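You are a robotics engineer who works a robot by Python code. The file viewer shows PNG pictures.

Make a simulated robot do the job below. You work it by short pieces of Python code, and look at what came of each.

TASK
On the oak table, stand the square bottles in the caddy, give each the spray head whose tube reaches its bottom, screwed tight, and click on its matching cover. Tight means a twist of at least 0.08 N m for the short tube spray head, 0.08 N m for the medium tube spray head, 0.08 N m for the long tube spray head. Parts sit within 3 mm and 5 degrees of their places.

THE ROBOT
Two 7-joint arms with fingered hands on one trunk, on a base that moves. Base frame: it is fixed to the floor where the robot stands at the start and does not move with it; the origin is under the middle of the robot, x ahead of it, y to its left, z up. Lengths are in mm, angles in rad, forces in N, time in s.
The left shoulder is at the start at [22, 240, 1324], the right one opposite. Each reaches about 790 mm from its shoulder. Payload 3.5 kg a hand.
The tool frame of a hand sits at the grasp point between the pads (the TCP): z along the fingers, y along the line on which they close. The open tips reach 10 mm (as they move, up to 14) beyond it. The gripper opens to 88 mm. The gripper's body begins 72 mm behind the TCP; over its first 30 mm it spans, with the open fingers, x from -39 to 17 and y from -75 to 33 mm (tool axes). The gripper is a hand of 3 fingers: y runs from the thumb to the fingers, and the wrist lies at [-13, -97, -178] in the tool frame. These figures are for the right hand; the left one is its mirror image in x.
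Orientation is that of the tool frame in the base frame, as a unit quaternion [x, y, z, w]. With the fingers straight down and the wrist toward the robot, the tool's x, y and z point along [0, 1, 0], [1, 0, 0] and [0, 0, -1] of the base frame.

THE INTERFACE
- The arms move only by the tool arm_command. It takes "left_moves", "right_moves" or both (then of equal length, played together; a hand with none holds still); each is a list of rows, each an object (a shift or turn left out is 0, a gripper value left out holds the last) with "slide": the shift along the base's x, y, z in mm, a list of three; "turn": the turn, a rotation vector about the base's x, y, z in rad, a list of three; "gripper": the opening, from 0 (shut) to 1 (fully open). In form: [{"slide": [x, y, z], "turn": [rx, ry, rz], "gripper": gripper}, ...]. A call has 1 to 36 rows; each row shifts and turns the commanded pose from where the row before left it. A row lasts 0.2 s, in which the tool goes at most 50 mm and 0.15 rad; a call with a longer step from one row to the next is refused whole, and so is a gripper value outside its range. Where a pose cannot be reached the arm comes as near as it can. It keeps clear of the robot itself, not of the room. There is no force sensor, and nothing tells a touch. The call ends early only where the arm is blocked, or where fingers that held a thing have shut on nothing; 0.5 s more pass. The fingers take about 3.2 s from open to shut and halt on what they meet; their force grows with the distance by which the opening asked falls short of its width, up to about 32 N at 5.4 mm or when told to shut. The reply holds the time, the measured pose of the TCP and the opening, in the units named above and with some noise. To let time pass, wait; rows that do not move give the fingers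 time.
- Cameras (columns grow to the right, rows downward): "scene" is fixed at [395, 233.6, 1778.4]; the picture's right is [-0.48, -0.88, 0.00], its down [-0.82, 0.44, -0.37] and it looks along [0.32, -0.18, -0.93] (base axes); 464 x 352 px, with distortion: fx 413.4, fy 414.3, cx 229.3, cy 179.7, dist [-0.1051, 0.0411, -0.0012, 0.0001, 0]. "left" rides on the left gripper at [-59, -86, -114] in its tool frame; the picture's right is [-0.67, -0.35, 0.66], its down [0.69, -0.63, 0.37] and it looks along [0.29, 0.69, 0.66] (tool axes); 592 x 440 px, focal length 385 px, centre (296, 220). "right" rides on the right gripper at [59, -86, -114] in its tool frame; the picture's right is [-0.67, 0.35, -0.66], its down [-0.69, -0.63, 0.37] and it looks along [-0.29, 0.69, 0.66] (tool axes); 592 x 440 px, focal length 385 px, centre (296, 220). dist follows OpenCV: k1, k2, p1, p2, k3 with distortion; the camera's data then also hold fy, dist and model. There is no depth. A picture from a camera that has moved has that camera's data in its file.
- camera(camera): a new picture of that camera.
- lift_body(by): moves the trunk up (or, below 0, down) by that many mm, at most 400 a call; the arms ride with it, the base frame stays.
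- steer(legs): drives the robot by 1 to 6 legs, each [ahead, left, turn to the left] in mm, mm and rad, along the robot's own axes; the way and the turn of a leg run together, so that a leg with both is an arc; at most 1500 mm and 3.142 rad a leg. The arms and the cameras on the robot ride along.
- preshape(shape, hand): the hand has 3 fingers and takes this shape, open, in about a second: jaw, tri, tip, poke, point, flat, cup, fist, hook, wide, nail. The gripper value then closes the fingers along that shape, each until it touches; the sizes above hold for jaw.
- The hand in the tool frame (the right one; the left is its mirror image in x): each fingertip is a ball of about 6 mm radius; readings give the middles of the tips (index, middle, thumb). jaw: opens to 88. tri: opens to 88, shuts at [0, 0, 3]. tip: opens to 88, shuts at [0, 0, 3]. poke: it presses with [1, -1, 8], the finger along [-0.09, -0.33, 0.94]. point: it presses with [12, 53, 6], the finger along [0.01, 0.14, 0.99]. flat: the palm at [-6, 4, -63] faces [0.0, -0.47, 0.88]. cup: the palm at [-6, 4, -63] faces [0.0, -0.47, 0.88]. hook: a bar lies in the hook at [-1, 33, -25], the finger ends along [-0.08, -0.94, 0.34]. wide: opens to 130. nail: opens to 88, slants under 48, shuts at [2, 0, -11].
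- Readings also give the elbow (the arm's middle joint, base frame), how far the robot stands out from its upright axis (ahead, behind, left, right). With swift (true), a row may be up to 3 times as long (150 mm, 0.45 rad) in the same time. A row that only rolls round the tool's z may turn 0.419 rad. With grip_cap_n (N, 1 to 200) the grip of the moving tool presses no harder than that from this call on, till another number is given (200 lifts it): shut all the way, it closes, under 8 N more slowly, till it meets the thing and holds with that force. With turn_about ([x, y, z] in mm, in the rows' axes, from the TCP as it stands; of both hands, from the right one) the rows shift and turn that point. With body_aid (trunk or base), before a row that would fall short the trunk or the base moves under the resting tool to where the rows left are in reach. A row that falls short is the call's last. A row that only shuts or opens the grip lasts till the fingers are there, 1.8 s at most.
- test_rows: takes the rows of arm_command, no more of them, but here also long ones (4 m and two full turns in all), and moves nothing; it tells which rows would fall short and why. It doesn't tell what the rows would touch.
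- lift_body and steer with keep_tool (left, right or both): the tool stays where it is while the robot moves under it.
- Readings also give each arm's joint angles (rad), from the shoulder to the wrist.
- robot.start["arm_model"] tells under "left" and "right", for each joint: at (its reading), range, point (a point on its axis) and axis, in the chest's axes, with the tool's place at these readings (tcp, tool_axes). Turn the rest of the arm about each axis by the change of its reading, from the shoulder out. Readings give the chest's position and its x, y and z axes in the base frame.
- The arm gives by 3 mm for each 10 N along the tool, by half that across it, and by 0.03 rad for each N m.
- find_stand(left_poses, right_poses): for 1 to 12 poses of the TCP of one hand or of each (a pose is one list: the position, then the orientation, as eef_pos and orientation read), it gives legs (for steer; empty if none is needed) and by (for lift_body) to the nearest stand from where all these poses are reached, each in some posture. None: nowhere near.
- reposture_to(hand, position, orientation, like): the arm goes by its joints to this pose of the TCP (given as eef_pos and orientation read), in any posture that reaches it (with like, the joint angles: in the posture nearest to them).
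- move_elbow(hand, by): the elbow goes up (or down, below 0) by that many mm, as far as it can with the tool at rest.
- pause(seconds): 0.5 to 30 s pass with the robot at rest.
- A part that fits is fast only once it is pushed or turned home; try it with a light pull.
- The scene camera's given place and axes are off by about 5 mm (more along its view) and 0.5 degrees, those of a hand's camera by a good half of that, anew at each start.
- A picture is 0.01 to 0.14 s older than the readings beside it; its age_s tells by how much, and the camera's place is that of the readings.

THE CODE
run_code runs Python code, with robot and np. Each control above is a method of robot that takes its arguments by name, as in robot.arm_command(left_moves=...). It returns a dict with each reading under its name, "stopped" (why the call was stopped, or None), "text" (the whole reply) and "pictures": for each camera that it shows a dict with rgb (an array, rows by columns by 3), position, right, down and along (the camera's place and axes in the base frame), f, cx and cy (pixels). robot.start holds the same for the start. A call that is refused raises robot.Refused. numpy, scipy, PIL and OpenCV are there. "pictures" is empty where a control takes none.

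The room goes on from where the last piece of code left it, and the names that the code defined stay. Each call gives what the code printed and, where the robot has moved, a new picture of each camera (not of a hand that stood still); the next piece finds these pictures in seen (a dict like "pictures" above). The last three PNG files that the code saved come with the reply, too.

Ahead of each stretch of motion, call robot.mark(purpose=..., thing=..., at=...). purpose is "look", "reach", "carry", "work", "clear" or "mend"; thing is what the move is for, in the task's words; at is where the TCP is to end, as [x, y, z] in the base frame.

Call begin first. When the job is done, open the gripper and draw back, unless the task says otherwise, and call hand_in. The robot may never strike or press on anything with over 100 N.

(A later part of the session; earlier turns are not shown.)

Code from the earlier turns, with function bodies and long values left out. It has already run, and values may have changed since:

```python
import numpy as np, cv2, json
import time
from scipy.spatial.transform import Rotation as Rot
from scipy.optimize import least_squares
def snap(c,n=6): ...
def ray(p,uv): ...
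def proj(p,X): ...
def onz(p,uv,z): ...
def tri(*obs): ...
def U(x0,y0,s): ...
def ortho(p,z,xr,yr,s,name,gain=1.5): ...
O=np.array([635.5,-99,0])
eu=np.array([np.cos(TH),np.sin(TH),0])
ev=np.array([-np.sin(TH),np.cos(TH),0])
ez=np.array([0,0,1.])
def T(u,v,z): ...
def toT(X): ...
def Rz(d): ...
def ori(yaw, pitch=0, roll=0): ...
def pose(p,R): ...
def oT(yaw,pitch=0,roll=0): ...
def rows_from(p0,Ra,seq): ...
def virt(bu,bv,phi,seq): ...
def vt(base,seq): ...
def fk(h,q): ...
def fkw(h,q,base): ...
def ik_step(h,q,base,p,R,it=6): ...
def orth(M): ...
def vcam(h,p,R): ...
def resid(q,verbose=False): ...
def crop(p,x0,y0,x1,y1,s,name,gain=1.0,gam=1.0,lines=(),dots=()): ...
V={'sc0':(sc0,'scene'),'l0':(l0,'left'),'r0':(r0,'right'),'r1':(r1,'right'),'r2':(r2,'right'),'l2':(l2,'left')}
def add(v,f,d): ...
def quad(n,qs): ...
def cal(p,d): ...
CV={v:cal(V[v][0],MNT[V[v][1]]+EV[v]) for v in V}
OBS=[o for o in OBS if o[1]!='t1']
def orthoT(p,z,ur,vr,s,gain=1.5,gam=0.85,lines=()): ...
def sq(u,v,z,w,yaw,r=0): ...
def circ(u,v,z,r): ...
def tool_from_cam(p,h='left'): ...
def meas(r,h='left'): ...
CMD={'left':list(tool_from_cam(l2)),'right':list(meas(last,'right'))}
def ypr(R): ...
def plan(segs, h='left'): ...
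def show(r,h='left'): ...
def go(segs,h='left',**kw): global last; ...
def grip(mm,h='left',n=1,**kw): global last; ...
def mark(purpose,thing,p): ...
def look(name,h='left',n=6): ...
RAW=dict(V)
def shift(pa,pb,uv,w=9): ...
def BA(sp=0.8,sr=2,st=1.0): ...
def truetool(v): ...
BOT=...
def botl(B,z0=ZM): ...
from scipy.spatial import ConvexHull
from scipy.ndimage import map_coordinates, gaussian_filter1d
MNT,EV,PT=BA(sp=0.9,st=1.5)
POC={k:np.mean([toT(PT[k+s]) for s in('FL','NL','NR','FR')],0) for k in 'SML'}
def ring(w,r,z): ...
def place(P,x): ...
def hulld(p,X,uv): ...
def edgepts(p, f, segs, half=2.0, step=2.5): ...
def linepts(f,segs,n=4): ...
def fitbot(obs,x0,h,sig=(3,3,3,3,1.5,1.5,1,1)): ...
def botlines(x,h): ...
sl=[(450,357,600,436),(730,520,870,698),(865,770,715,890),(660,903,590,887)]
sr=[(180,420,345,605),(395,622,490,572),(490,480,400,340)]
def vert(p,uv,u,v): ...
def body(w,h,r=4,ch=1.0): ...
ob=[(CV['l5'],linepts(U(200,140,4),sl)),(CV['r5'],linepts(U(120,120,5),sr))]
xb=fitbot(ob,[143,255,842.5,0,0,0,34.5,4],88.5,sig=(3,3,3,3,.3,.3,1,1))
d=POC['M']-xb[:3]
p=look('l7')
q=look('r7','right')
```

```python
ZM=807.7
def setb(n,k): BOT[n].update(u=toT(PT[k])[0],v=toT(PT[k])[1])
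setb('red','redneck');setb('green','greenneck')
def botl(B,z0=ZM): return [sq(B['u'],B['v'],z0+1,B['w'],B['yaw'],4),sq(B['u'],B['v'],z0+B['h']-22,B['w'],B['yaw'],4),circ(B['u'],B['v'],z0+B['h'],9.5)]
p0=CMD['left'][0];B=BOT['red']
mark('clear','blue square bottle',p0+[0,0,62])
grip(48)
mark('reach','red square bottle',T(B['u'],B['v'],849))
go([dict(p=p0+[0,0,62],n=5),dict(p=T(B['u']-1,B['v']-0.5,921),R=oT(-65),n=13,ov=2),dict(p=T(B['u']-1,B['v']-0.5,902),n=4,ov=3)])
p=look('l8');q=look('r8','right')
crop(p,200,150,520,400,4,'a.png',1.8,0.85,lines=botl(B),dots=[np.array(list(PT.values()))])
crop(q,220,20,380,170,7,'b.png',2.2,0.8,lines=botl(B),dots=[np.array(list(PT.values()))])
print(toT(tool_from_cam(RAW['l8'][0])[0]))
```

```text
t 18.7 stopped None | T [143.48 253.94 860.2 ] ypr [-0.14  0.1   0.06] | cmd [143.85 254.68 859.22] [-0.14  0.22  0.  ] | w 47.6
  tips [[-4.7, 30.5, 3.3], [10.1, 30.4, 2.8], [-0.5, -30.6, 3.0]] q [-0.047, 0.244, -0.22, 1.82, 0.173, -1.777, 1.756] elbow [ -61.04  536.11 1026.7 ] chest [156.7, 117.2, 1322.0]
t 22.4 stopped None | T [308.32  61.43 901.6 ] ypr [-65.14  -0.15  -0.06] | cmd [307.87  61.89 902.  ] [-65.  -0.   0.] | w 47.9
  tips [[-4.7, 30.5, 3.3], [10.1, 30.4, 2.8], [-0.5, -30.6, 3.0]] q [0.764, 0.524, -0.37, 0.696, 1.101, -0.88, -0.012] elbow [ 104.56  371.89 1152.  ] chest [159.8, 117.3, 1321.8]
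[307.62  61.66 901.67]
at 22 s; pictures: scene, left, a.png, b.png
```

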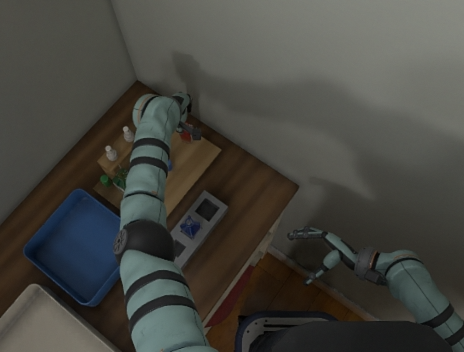

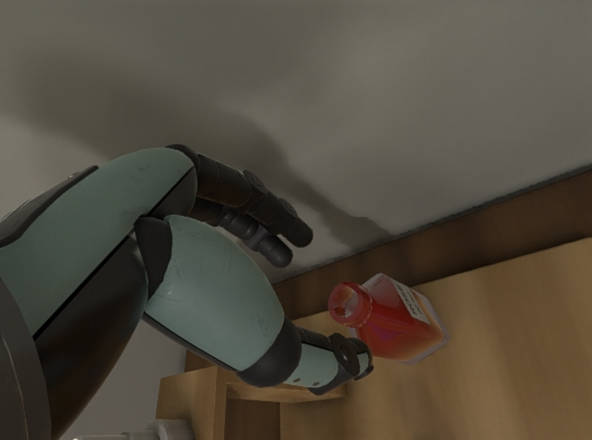

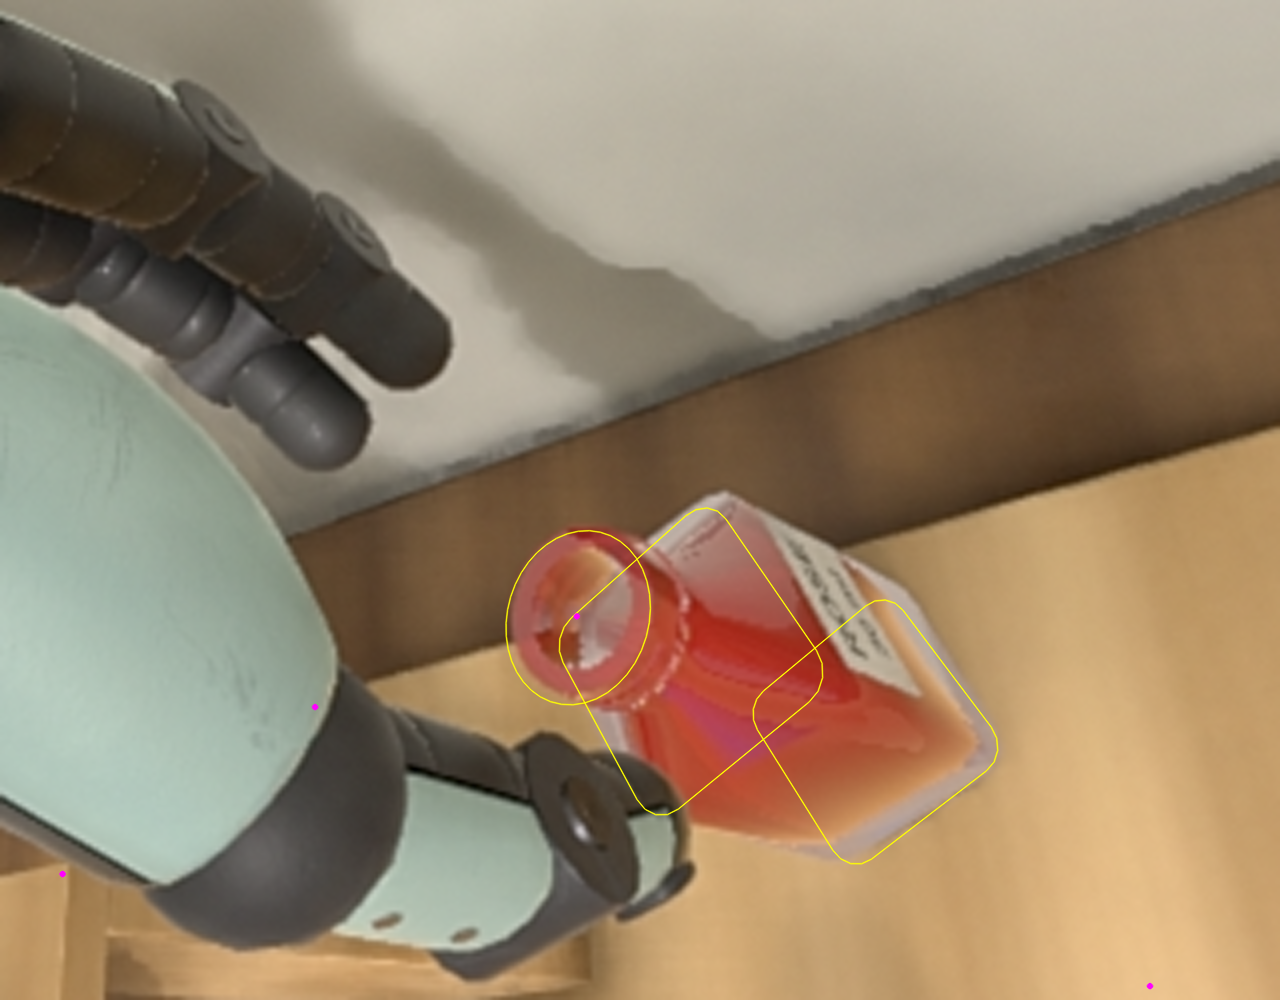

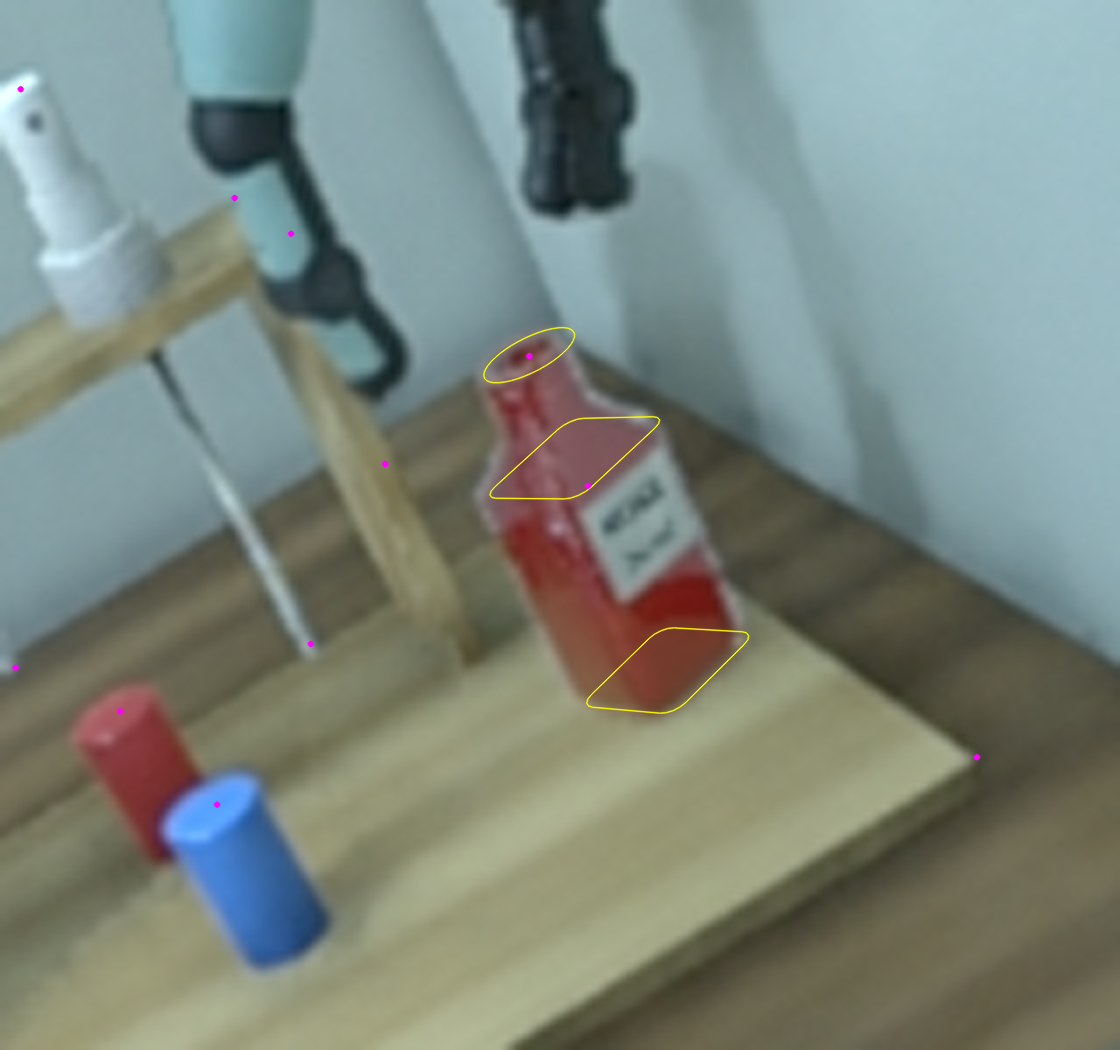

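```python
sl=[(745,503,890,582),(915,610,993,725),(985,775,868,860),(830,858,700,830)]
xb=fitbot([(CV['l8'],linepts(U(200,150,4),sl))],[B['u'],B['v'],ZM,25,0,0,28.8,3.6],72.2,sig=(3,3,.1,4,.05,.05,1,.5))
nk=toT(onz(CV['l8'],U(200,150,4)(584,613),879.8));print(nk)
CMD['left']=list(tool_from_cam(RAW['l8'][0]))
B.update(u=(xb[0]+nk[0])/2,v=(xb[1]+nk[1])/2,yaw=xb[3],w=xb[6])
assert abs(xb[3]-25)<4
Rg=oT(B['yaw']-90);pg=T(B['u'],B['v'],850.5)-Rg@np.array([1,-0.2,0])
go([dict(p=pg,R=Rg,n=6,g=42)])
grip(0,grip_cap_n=15)
p=look('l9');crop(p,200,150,520,400,4,'a.png',1.8,0.85,lines=botl(B))
```

```text
fit u v z yaw tu tv w r [307.79  62.01 807.7   22.37   0.01  -0.    29.22   3.32] sd [0.31 0.17 0.1  0.9  0.05 0.05 0.41 0.57] rms px 0.37
[307.84  62.31 879.8 ]
NOT MOVED: left hand would fall short: row 5 (row 5: the arm is stretched; short by 8.0 mm and 0.0 rad; the last pose is in reach with the trunk moved by -100.0 mm; with body_aid the robot looks for a place from which the rows are in reach)
left fingertips at the last pose, as now bent (base frame): [[906.0, 64.0, 848.0], [916.0, 75.0, 848.0], [864.0, 109.0, 847.0]]
Traceback (most recent call last):
  File "code29", line 9, in <module>
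    go([dict(p=pg,R=Rg,n=6,g=42)])
    ~~^^^^^^^^^^^^^^^^^^^^^^^^^^^^
  File "code18", line 40, in go
    if not tr.startswith('every row'): print('NOT MOVED:',tr);raise RuntimeError('reach')
                                                              ^^^^^^^^^^^^^^^^^^^^^^^^^^^
RuntimeError: reach
at 22 s; pictures: scene
```

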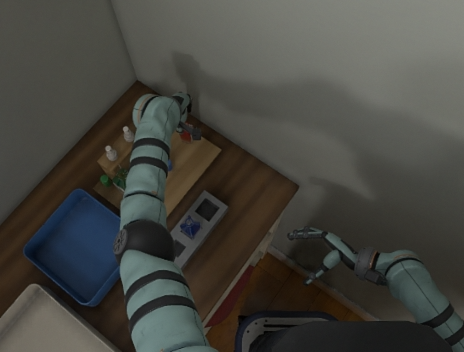

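```python
mark('reach','red square bottle',pg)
last=robot.lift_body(by=-40);show(last)
p=look('l9');q=look('r9','right')
CMD['left']=list(tool_from_cam(RAW['l9'][0]));print(toT(CMD['left'][0]),toT(pg),last['chest axes'],toT(last['right_eef_pos']),toT(last['right_elbow']))
crop(p,200,150,520,400,4,'a.png',1.8,0.85,lines=botl(B))
crop(q,0,0,592,440,2,'b.png',2.2,0.8,lines=botl(B))
```

```text
t 23.5 stopped None | T [307.89  60.97 862.  ] ypr [-65.14  -0.2   -0.16] | cmd [307.62  61.66 901.67] [-65.17  -0.16  -0.18] | w 47.9
  tips [[-4.7, 30.5, 3.3], [10.1, 30.4, 2.8], [-0.5, -30.6, 3.0]] q [0.735, 0.487, -0.215, 0.759, 0.997, -0.953, -0.012] elbow [ 102.83  373.37 1104.4 ] chest [162.7, 113.3, 1280.5]
[308.95  61.55 863.3 ] [306.96  61.6  850.5 ] [[0.8668, -0.4978, -0.029], [0.498, 0.8672, -0.0007], [0.0255, -0.0139, 0.9996]] [-95.37 196.51 909.3 ] [-559.18  157.14  988.1 ]
at 24 s; pictures: scene, right, left, a.png, b.png
```

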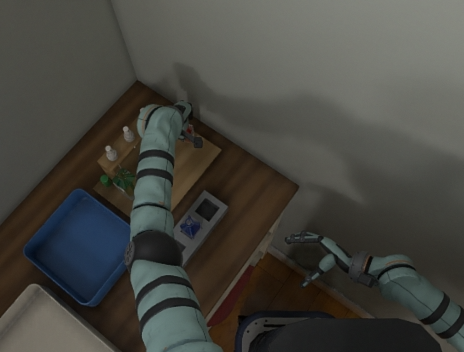

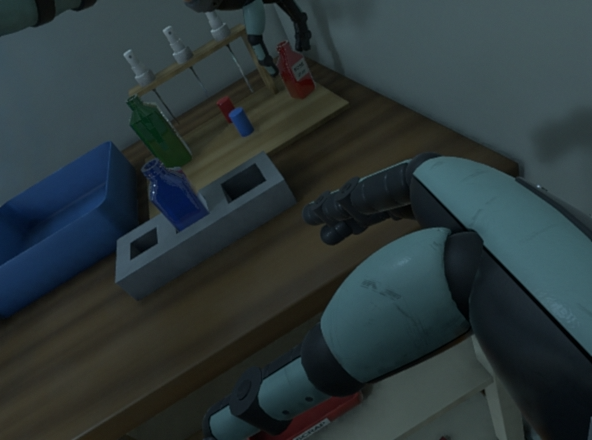

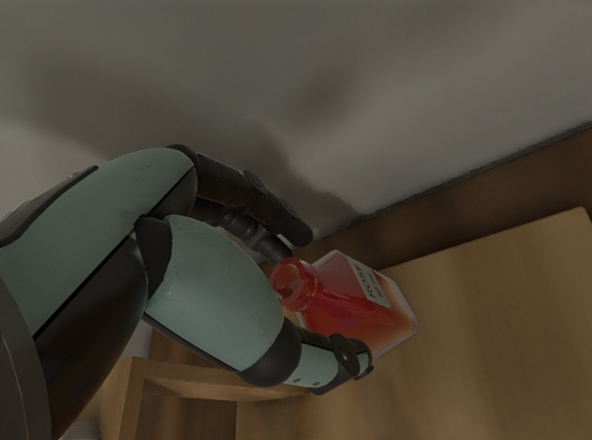

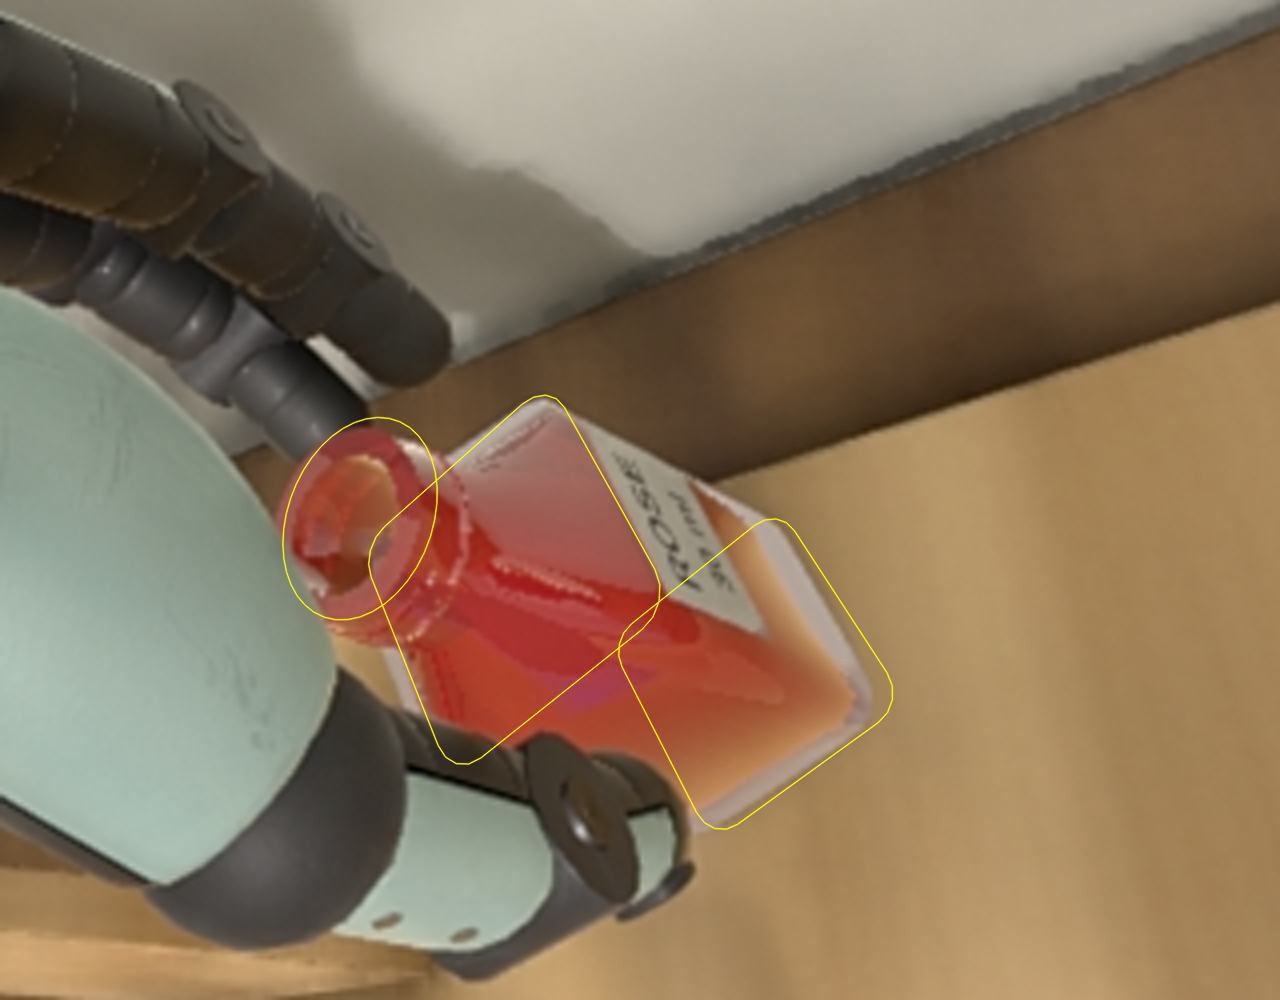

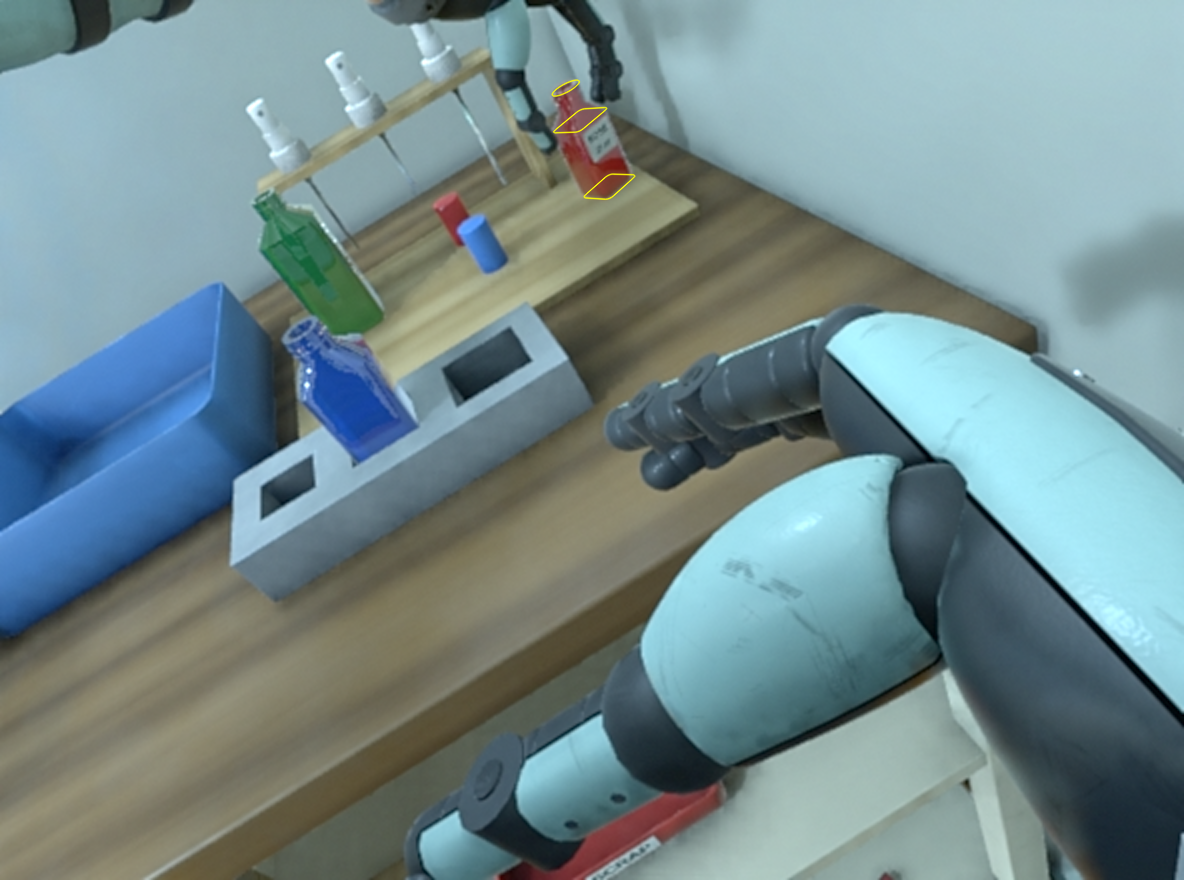

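```python
CMD['left'][0]=T(307.9,61.2,862.4)
go([dict(p=pg,R=Rg,n=3,g=40)])
grip(0,grip_cap_n=15)
assert 21<last['left_gripper_width']<31
look('l10')
u,v,_=POC['S'];p0=CMD['left'][0]
mark('carry','red square bottle',T(u,v-1,850))
go([dict(p=p0+[0,0,106],n=8),dict(p=T(u,v-1,p0[2]+106),R=oT(-0.2),n=15,ov=5),dict(p=T(u,v-1,882),n=7,ov=2)])
p=look('l11');q=look('r11','right')
crop(p,200,140,592,440,4,'a.png',1.6,0.85)
crop(q,70,120,310,310,6,'b.png',2.2,0.8)
```

```text
t 24.6 stopped None | T [308.85  62.06 849.2 ] ypr [-67.55  -0.01   0.26] | cmd [306.96  61.6  850.5 ] [-67.63  -0.     0.  ] | w 38.8
  tips [[-5.8, 25.9, 2.8], [9.6, 25.1, 2.8], [0.6, -25.9, 2.2]] q [0.756, 0.473, -0.215, 0.674, 1.042, -0.901, -0.143] elbow [ 100.38  366.56 1105.1 ] chest [163.1, 112.9, 1280.5]
t 25.9 stopped None | T [308.76  62.11 849.1 ] ypr [-67.55  -0.01   0.26] | cmd [306.96  61.6  850.5 ] [-67.63  -0.     0.  ] | w 25.2
  tips [[-4.3, 17.1, 2.5], [9.6, 17.6, 3.1], [-0.8, -20.0, 2.6]] q [0.756, 0.473, -0.215, 0.674, 1.042, -0.901, -0.143] elbow [ 100.38  366.56 1105.1 ] chest [163.1, 113.1, 1280.5]
t 30.8 stopped None | T [143.51 311.33 880.9 ] ypr [-0.23  0.2   0.54] | cmd [144.1  309.79 882.  ] [-0.2  0.   0. ] | w 24.8
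  tips [[-5.6, 16.6, 2.9], [9.1, 18.2, 2.3], [-0.8, -20.0, 2.6]] q [-0.169, 0.335, -0.134, 2.152, 0.375, -1.995, 1.754] elbow [-59.82 583.87 997.3 ] chest [162.6, 115.7, 1280.8]
at 31 s; pictures: scene, left, a.png, b.png
```

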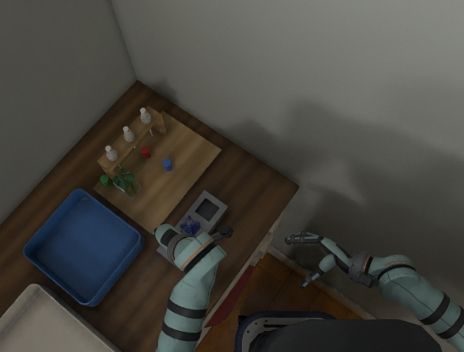

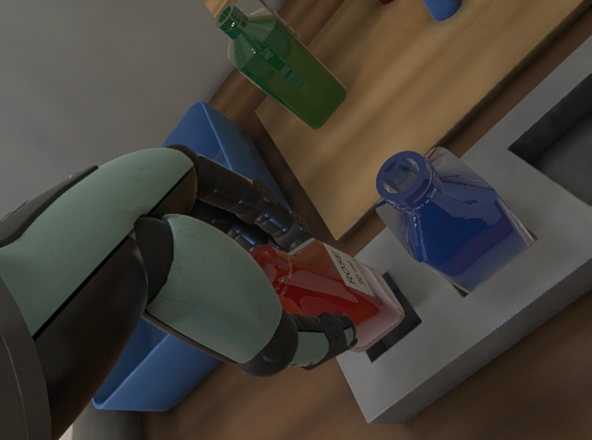

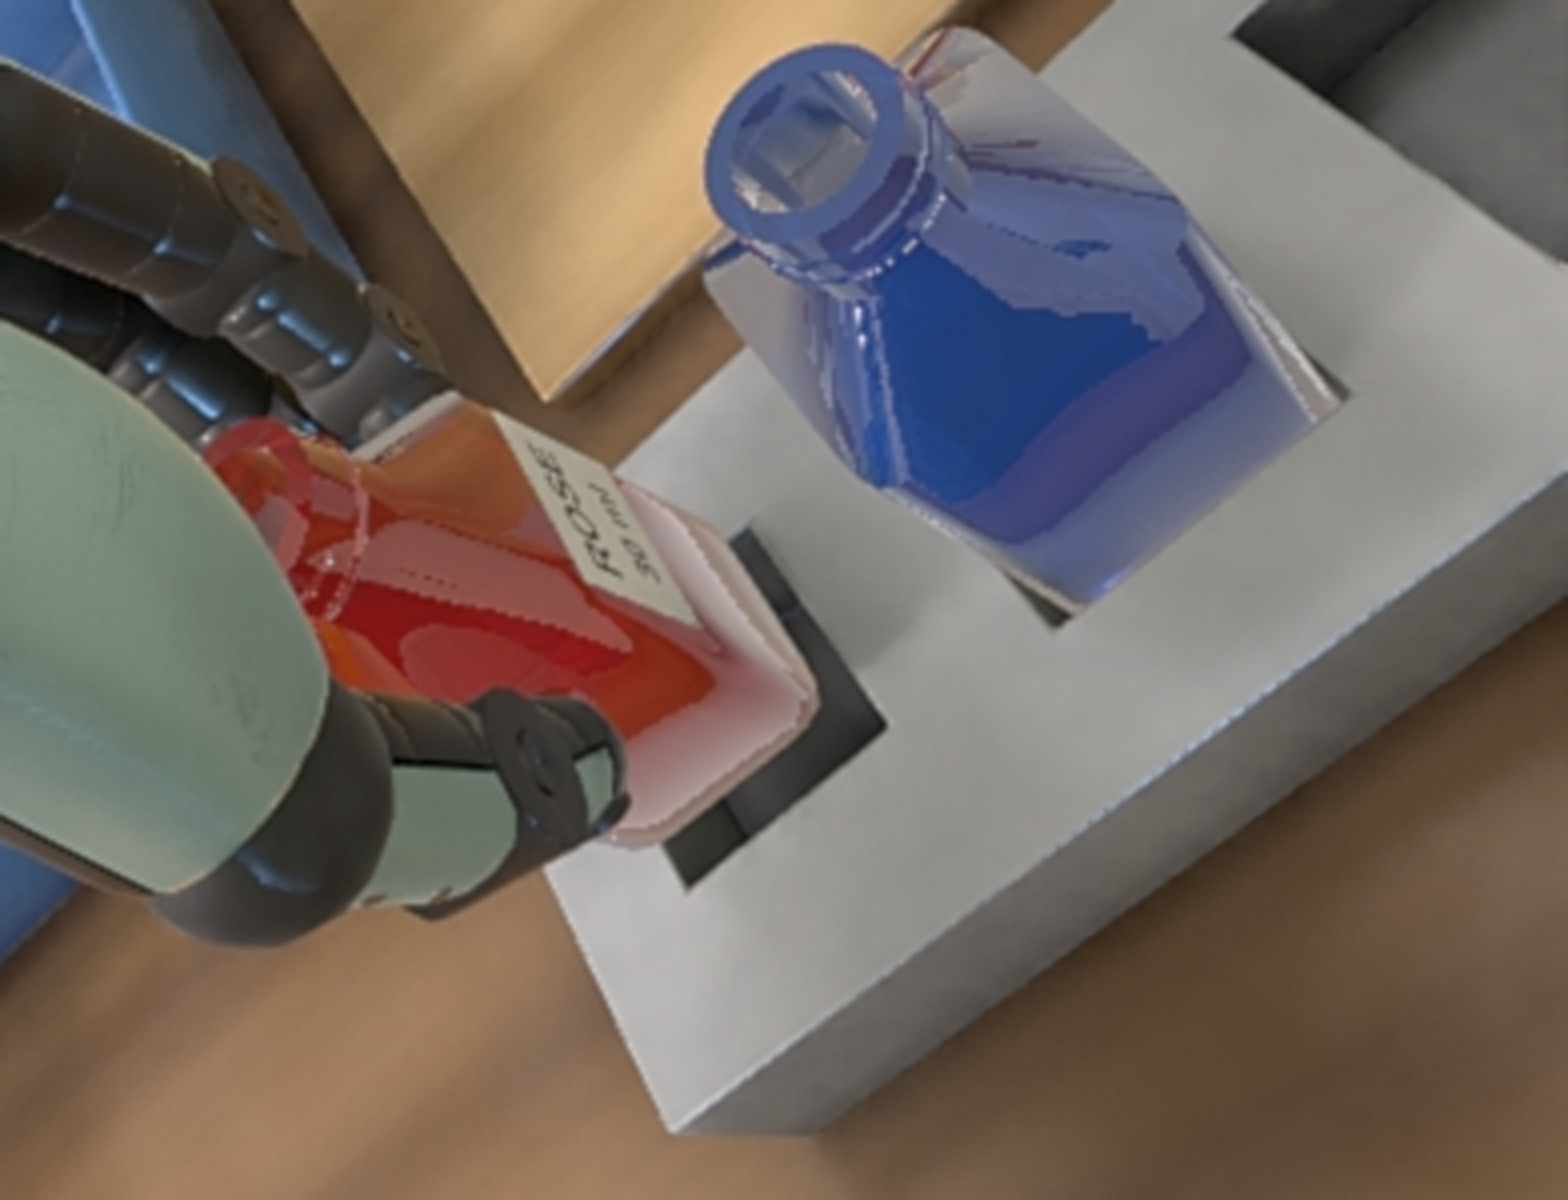

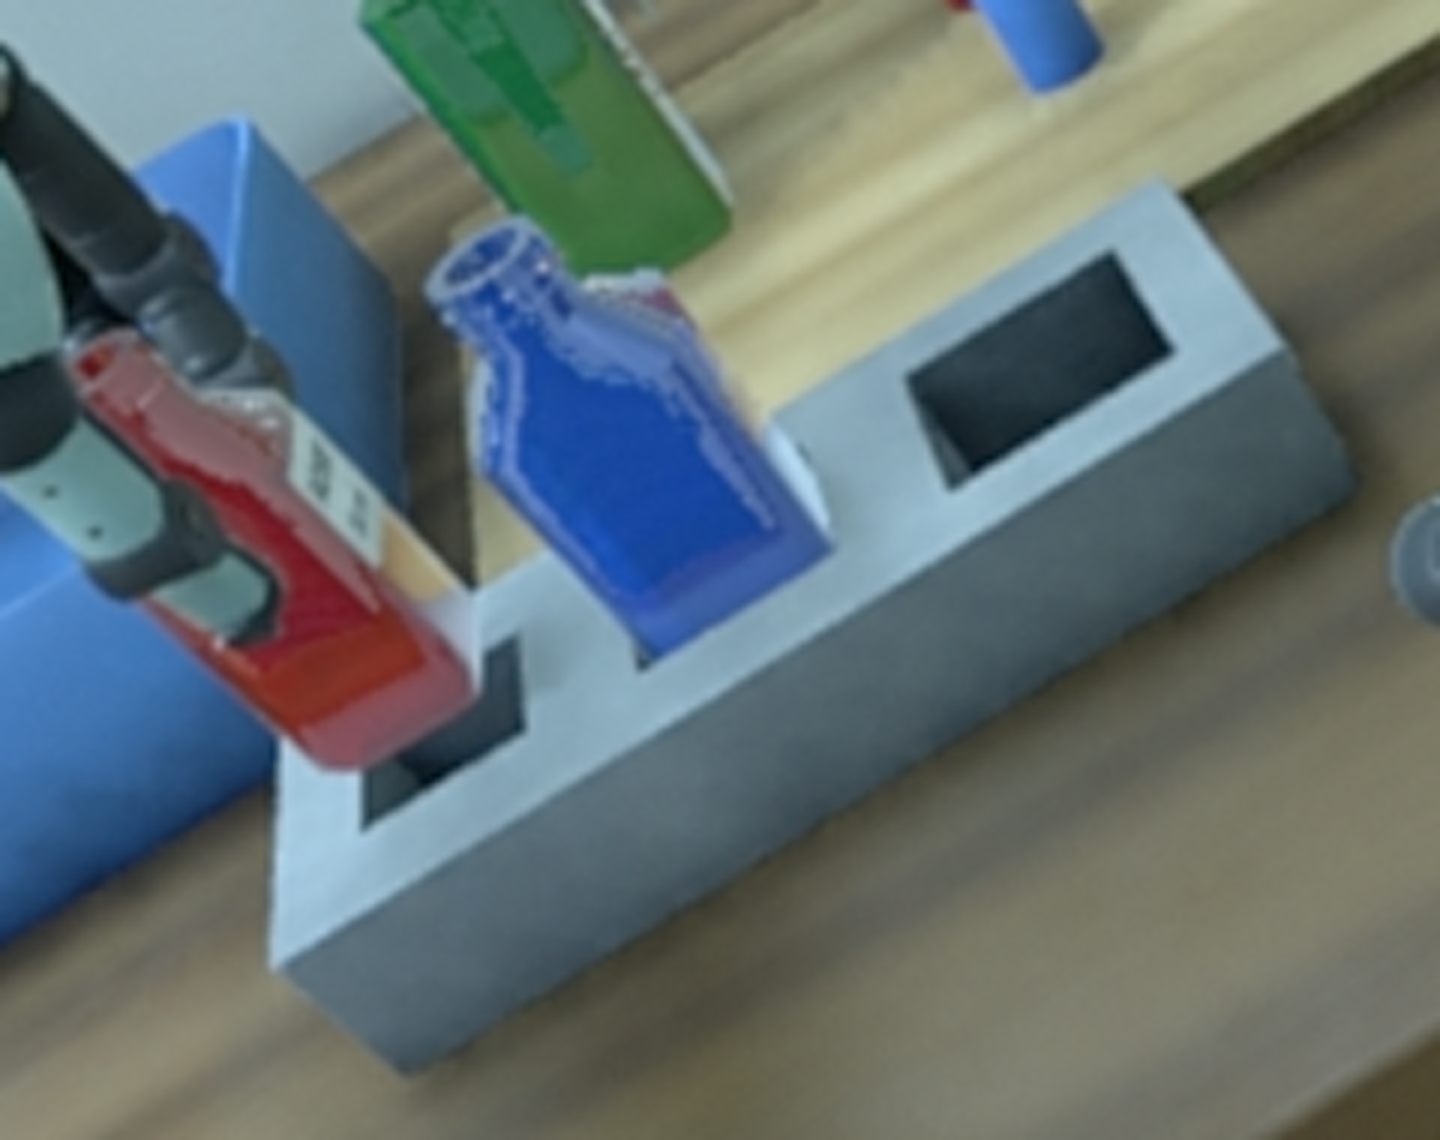

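```python
V['l11']=RAW['l11'];V['r11']=RAW['r11'];V['l8']=RAW['l8']
add('l11',U(200,140,4),{**quad('S',[None,(686,891),(888,726),(749,526)]),'MNL':(1055,631),'MNR':(1353,394),'LFL':(1229,35),'cadNL':(671,1135),'matNL':(546,401),'blueneck2':(804,141)})
add('r11',U(70,120,6),{**quad('cad',[None,(270,968),(1289,346),(1158,178)]),**quad('S',[None,(360,834),(528,730),(522,631)]),'MNL':(638,673),'MNR':(835,549),**quad('L',[(903,377),(949,494),(1176,351),(1113,248)]),'blueneck2':(483,262)})
add('l8',U(200,150,4),{'redneck':(584,613),'rackNR':(67,864)})
OBS=[(v,k,q) for v,k,q in OBS]
crop(RAW['l11'][0],190,0,370,140,6,'a.png',1.6,0.85)
crop(RAW['r11'][0],110,0,360,140,6,'b.png',2.2,0.8)
crop(CV['l10'],200,140,592,440,4,'c.png',1.6,0.85)
```

```text
at 31 s; pictures: a.png, b.png, c.png
```

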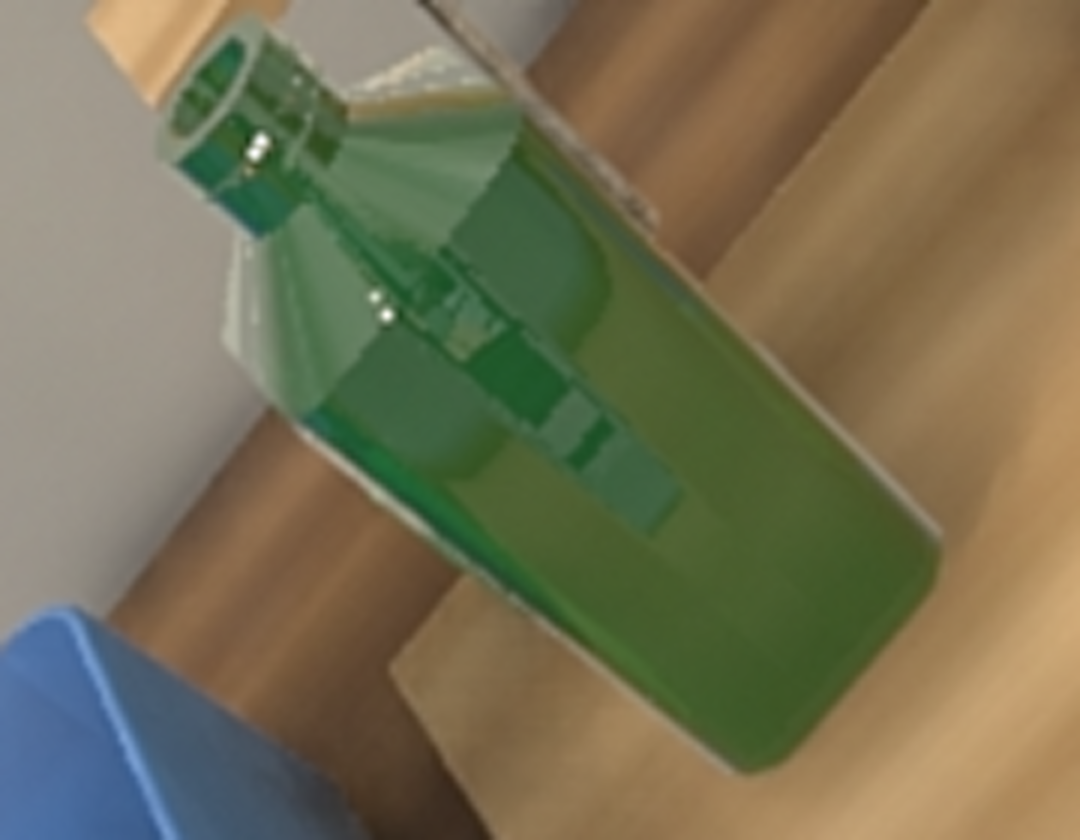

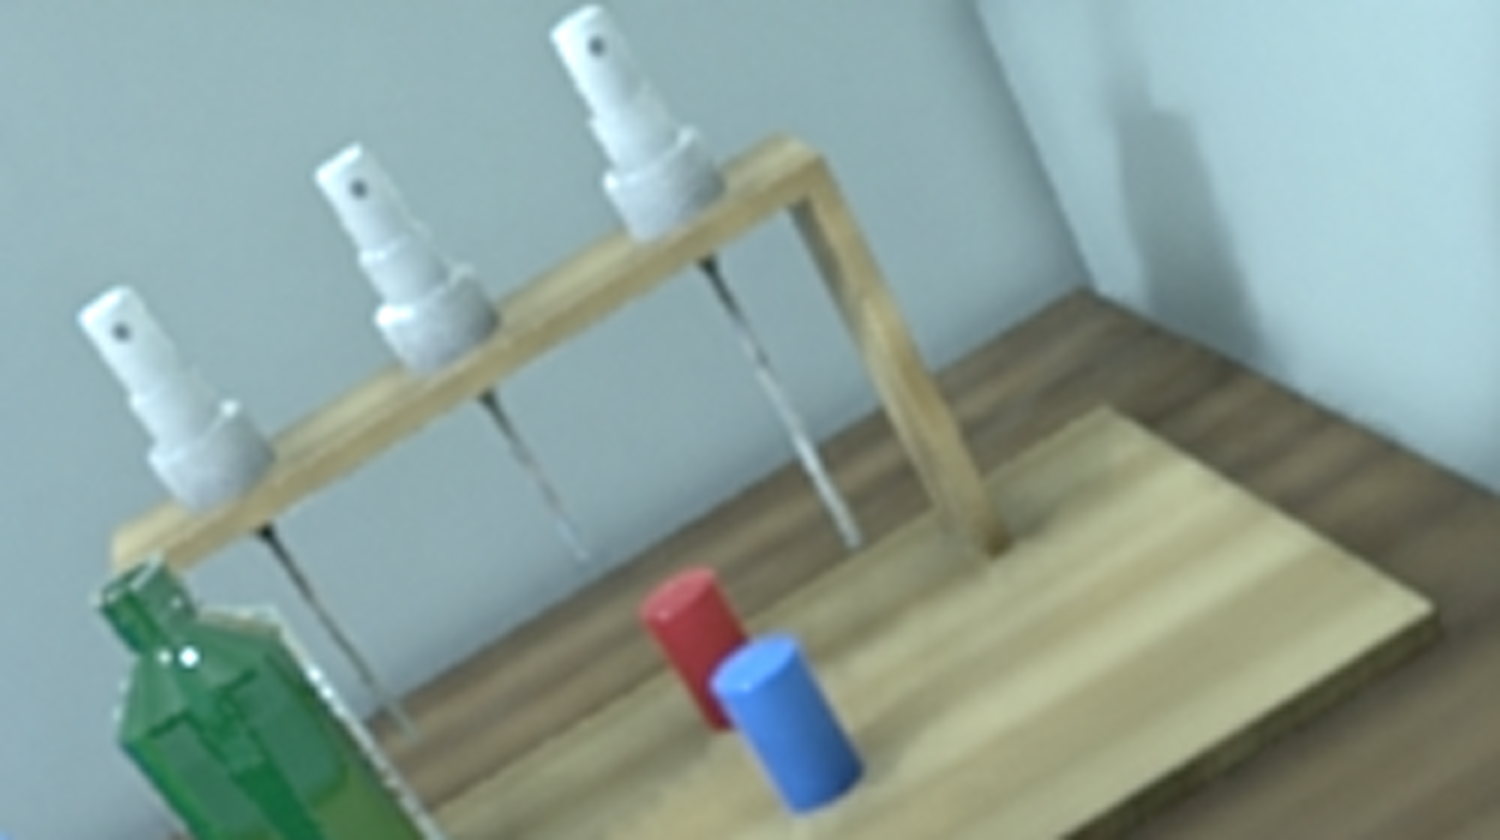

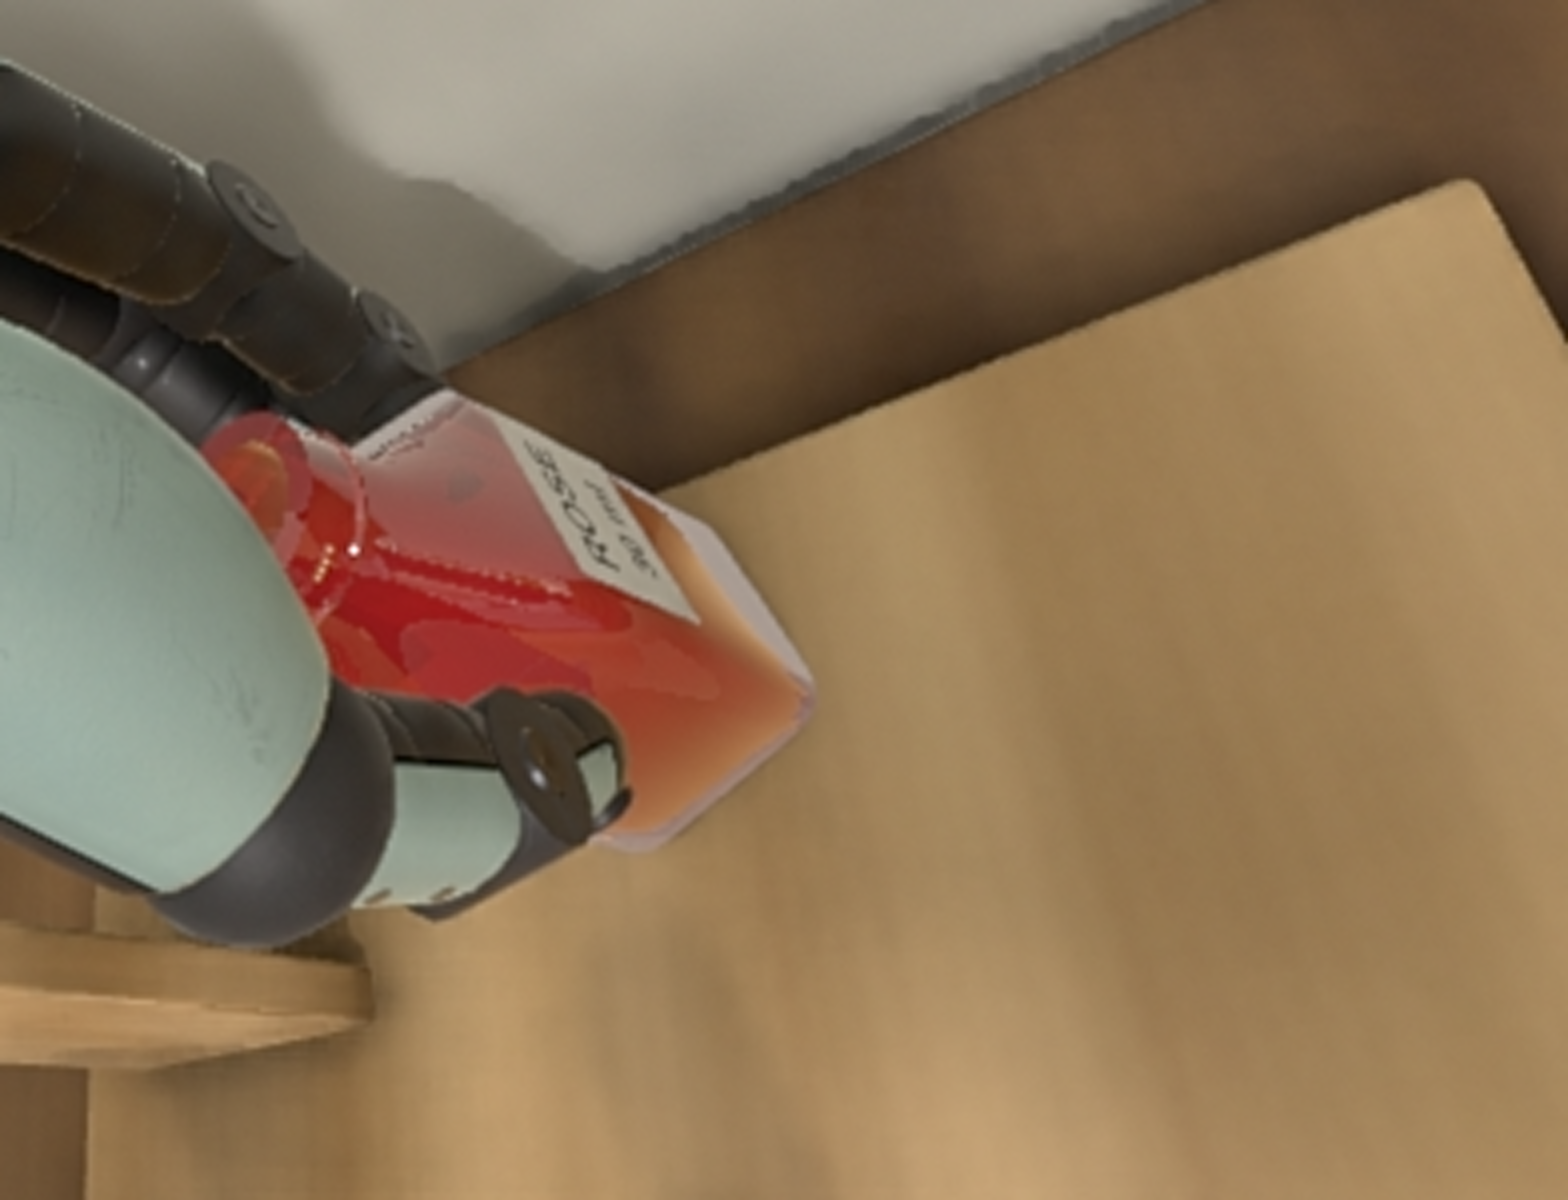

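```python
add('l11',U(190,0,6),{'greenneck':(212,88),'rackFL':(83,22),'matFL':(387,668)})
add('r11',U(110,0,6),{'h1':(103,301),'h2':(339,160),'h3':(574,19),'t2':(587,560),'t3':(855,546),'t1':(413,740),'greenneck':(129,581),'redcov':(677,592),'bluecov':(755,665),'rackFL':(110,534),'rackFR':(779,131),'rackNR':(824,158),'matFR':(1106,403),'matNR':(1435,606)})
t=time.time()
MNT,EV,PT=BA(sp=0.9,st=1.5);print(time.time()-t)
print(MNT);[print('  ',k,v) for k,v in EV.items()]
for k,v in PT.items(): print(k,toT(v),end='; ')
CV.update({v:cal(V[v][0],MNT[V[v][1]]+EV[v]) for v in V})
print('\ntool',toT(truetool('l11')[0]),ypr(truetool('l11')[1]))
POC={k:np.mean([toT(PT[k+s]) for s in('FL','NL','NR','FR')],0) for k in 'SML'};print(POC)
sl=[(470,398,690,515),(728,545,810,680),(800,728,670,838),(630,848,600,840)]
sr=[(150,615,305,757),(355,768,465,708),(478,680,474,610),(455,575,300,405)]
for fn in (lambda p,f,s:linepts(f,s),lambda p,f,s:edgepts(p,f,s,1.2)):
    ob=[(CV['l11'],fn(CV['l11'],U(200,140,4),sl)),(CV['r11'],fn(CV['r11'],U(70,120,6),sr))]
    xb=fitbot(ob,[143,311,840,0,0,0,28.8,3.5],72.2,sig=(3,3,3,3,.6,.6,.5,.5))
crop(CV['l11'],230,220,440,380,6,'a.png',1.6,0.85,lines=botlines(xb,72.2))
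crop(CV['r11'],70,160,180,280,8,'b.png',2.2,0.8,lines=botlines(xb,72.2))
```

```text
rms 0.2874933813514468 max 0.9050552510564813 tips [-0.53  0.8  -0.72 -0.07]
mount sd [0.52 0.47 0.92 1.58 1.58 1.58 0.85 0.88 0.96 1.48 1.51 1.46]
1.2483665943145752
{'scene': array([ 1.04, -0.5 ,  3.35, -3.3 ,  0.12,  6.87]), 'left': array([-1.62,  0.65, -1.48, -0.  , -1.75,  1.58]), 'right': array([-3.38, -2.17,  0.04,  0.41,  3.13, -2.01])}
   sc0 [ 0.05 -0.03  0.06 -0.27  0.01  0.56]
   l0 [-0.13  0.19 -1.09 -0.41  0.45  0.09]
   r0 [-0.01 -0.34 -0.57  2.24 -0.56  0.01]
   r1 [-0.14  0.26  0.35 -1.27  0.01  0.84]
   r2 [-0.01 -0.28  0.46 -1.72 -1.02 -0.37]
   l2 [0.21 0.67 0.93 0.61 0.09 3.03]
   l3 [ 0.06 -1.2  -0.27 -1.03  0.31 -0.59]
   r3 [-0.49 -0.11  0.01 -0.84  0.39 -1.03]
   l5 [ 0.76  0.11  0.75  0.89  0.31 -0.47]
   r5 [0.11 0.08 0.58 1.88 1.13 0.06]
   l11 [ 0.16 -0.69 -0.47  0.9  -0.23 -0.6 ]
   r11 [ 0.1   0.11 -0.82 -0.2   0.82 -0.01]
   l8 [-0.31  0.43 -0.   -0.47 -0.53 -1.11]
LFL [164.8  216.34 831.48]; LFR [164.45 173.19 831.51]; LNL [121.47 216.72 831.89]; LNR [121.42 173.62 831.93]; MFL [161.67 274.47 831.47]; MFR [161.91 237.28 831.42]; MNL [125.03 274.63 831.72]; MNR [124.76 237.54 831.84]; SFL [159.47 326.29 831.5 ]; SFR [159.08 295.3  831.24]; SNL [128.42 326.65 831.64]; SNR [128.34 295.47 831.58]; bluecov [295.57 158.24 840.75]; blueneck [254.6  105.59 895.98]; blueneck2 [143.36 255.47 895.39]; cadFL [179.84 342.66 831.67]; cadFR [178.69 158.87 831.34]; cadNL [108.28 343.05 831.31]; cadNLb [109.5  342.44 798.81]; cadNR [107.09 159.12 831.37]; cadNRb [106.92 159.61 801.68]; greencov [394.04 282.02 840.81]; greenneck [332.86 261.71 911.78]; h1 [380.87 237.11 951.32]; h2 [380.43 176.98 951.42]; h3 [380.25 117.14 951.47]; matFL [416.33 316.06 807.72]; matFR [415.32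  36.7  807.69]; matNL [217.01 316.94 807.6 ]; matNR [215.82  38.24 807.66]; rackFL [403.22 268.68 907.82]; rackFR [403.4   84.87 907.68]; rackNR [359.71  84.74 907.42]; redcov [362.2  163.03 840.95]; redneck [308.25  62.76 879.79]; t1 [383.14 237.15 836.92]; t2 [381.39 177.15 853.74]; t3 [379.51 117.71 823.67]; 
tool [144.21 310.47 881.67] [-0.38  0.07  0.3 ]
{'S': array([143.83, 310.93, 831.49]), 'M': array([143.34, 255.98, 831.61]), 'L': array([143.03, 194.97, 831.7 ])}
fit u v z yaw tu tv w r [143.75 310.44 840.92  -1.55  -0.04  -0.05  29.2    3.41] sd [0.3  0.22 0.36 0.93 0.33 0.55 0.28 0.44] rms px 0.46
fit u v z yaw tu tv w r [143.93 310.22 840.34  -1.73  -0.18  -0.42  29.2    3.45] sd [0.18 0.14 0.28 0.4  0.28 0.62 0.23 0.42] rms px 0.37
at 31 s; pictures: a.png, b.png
```

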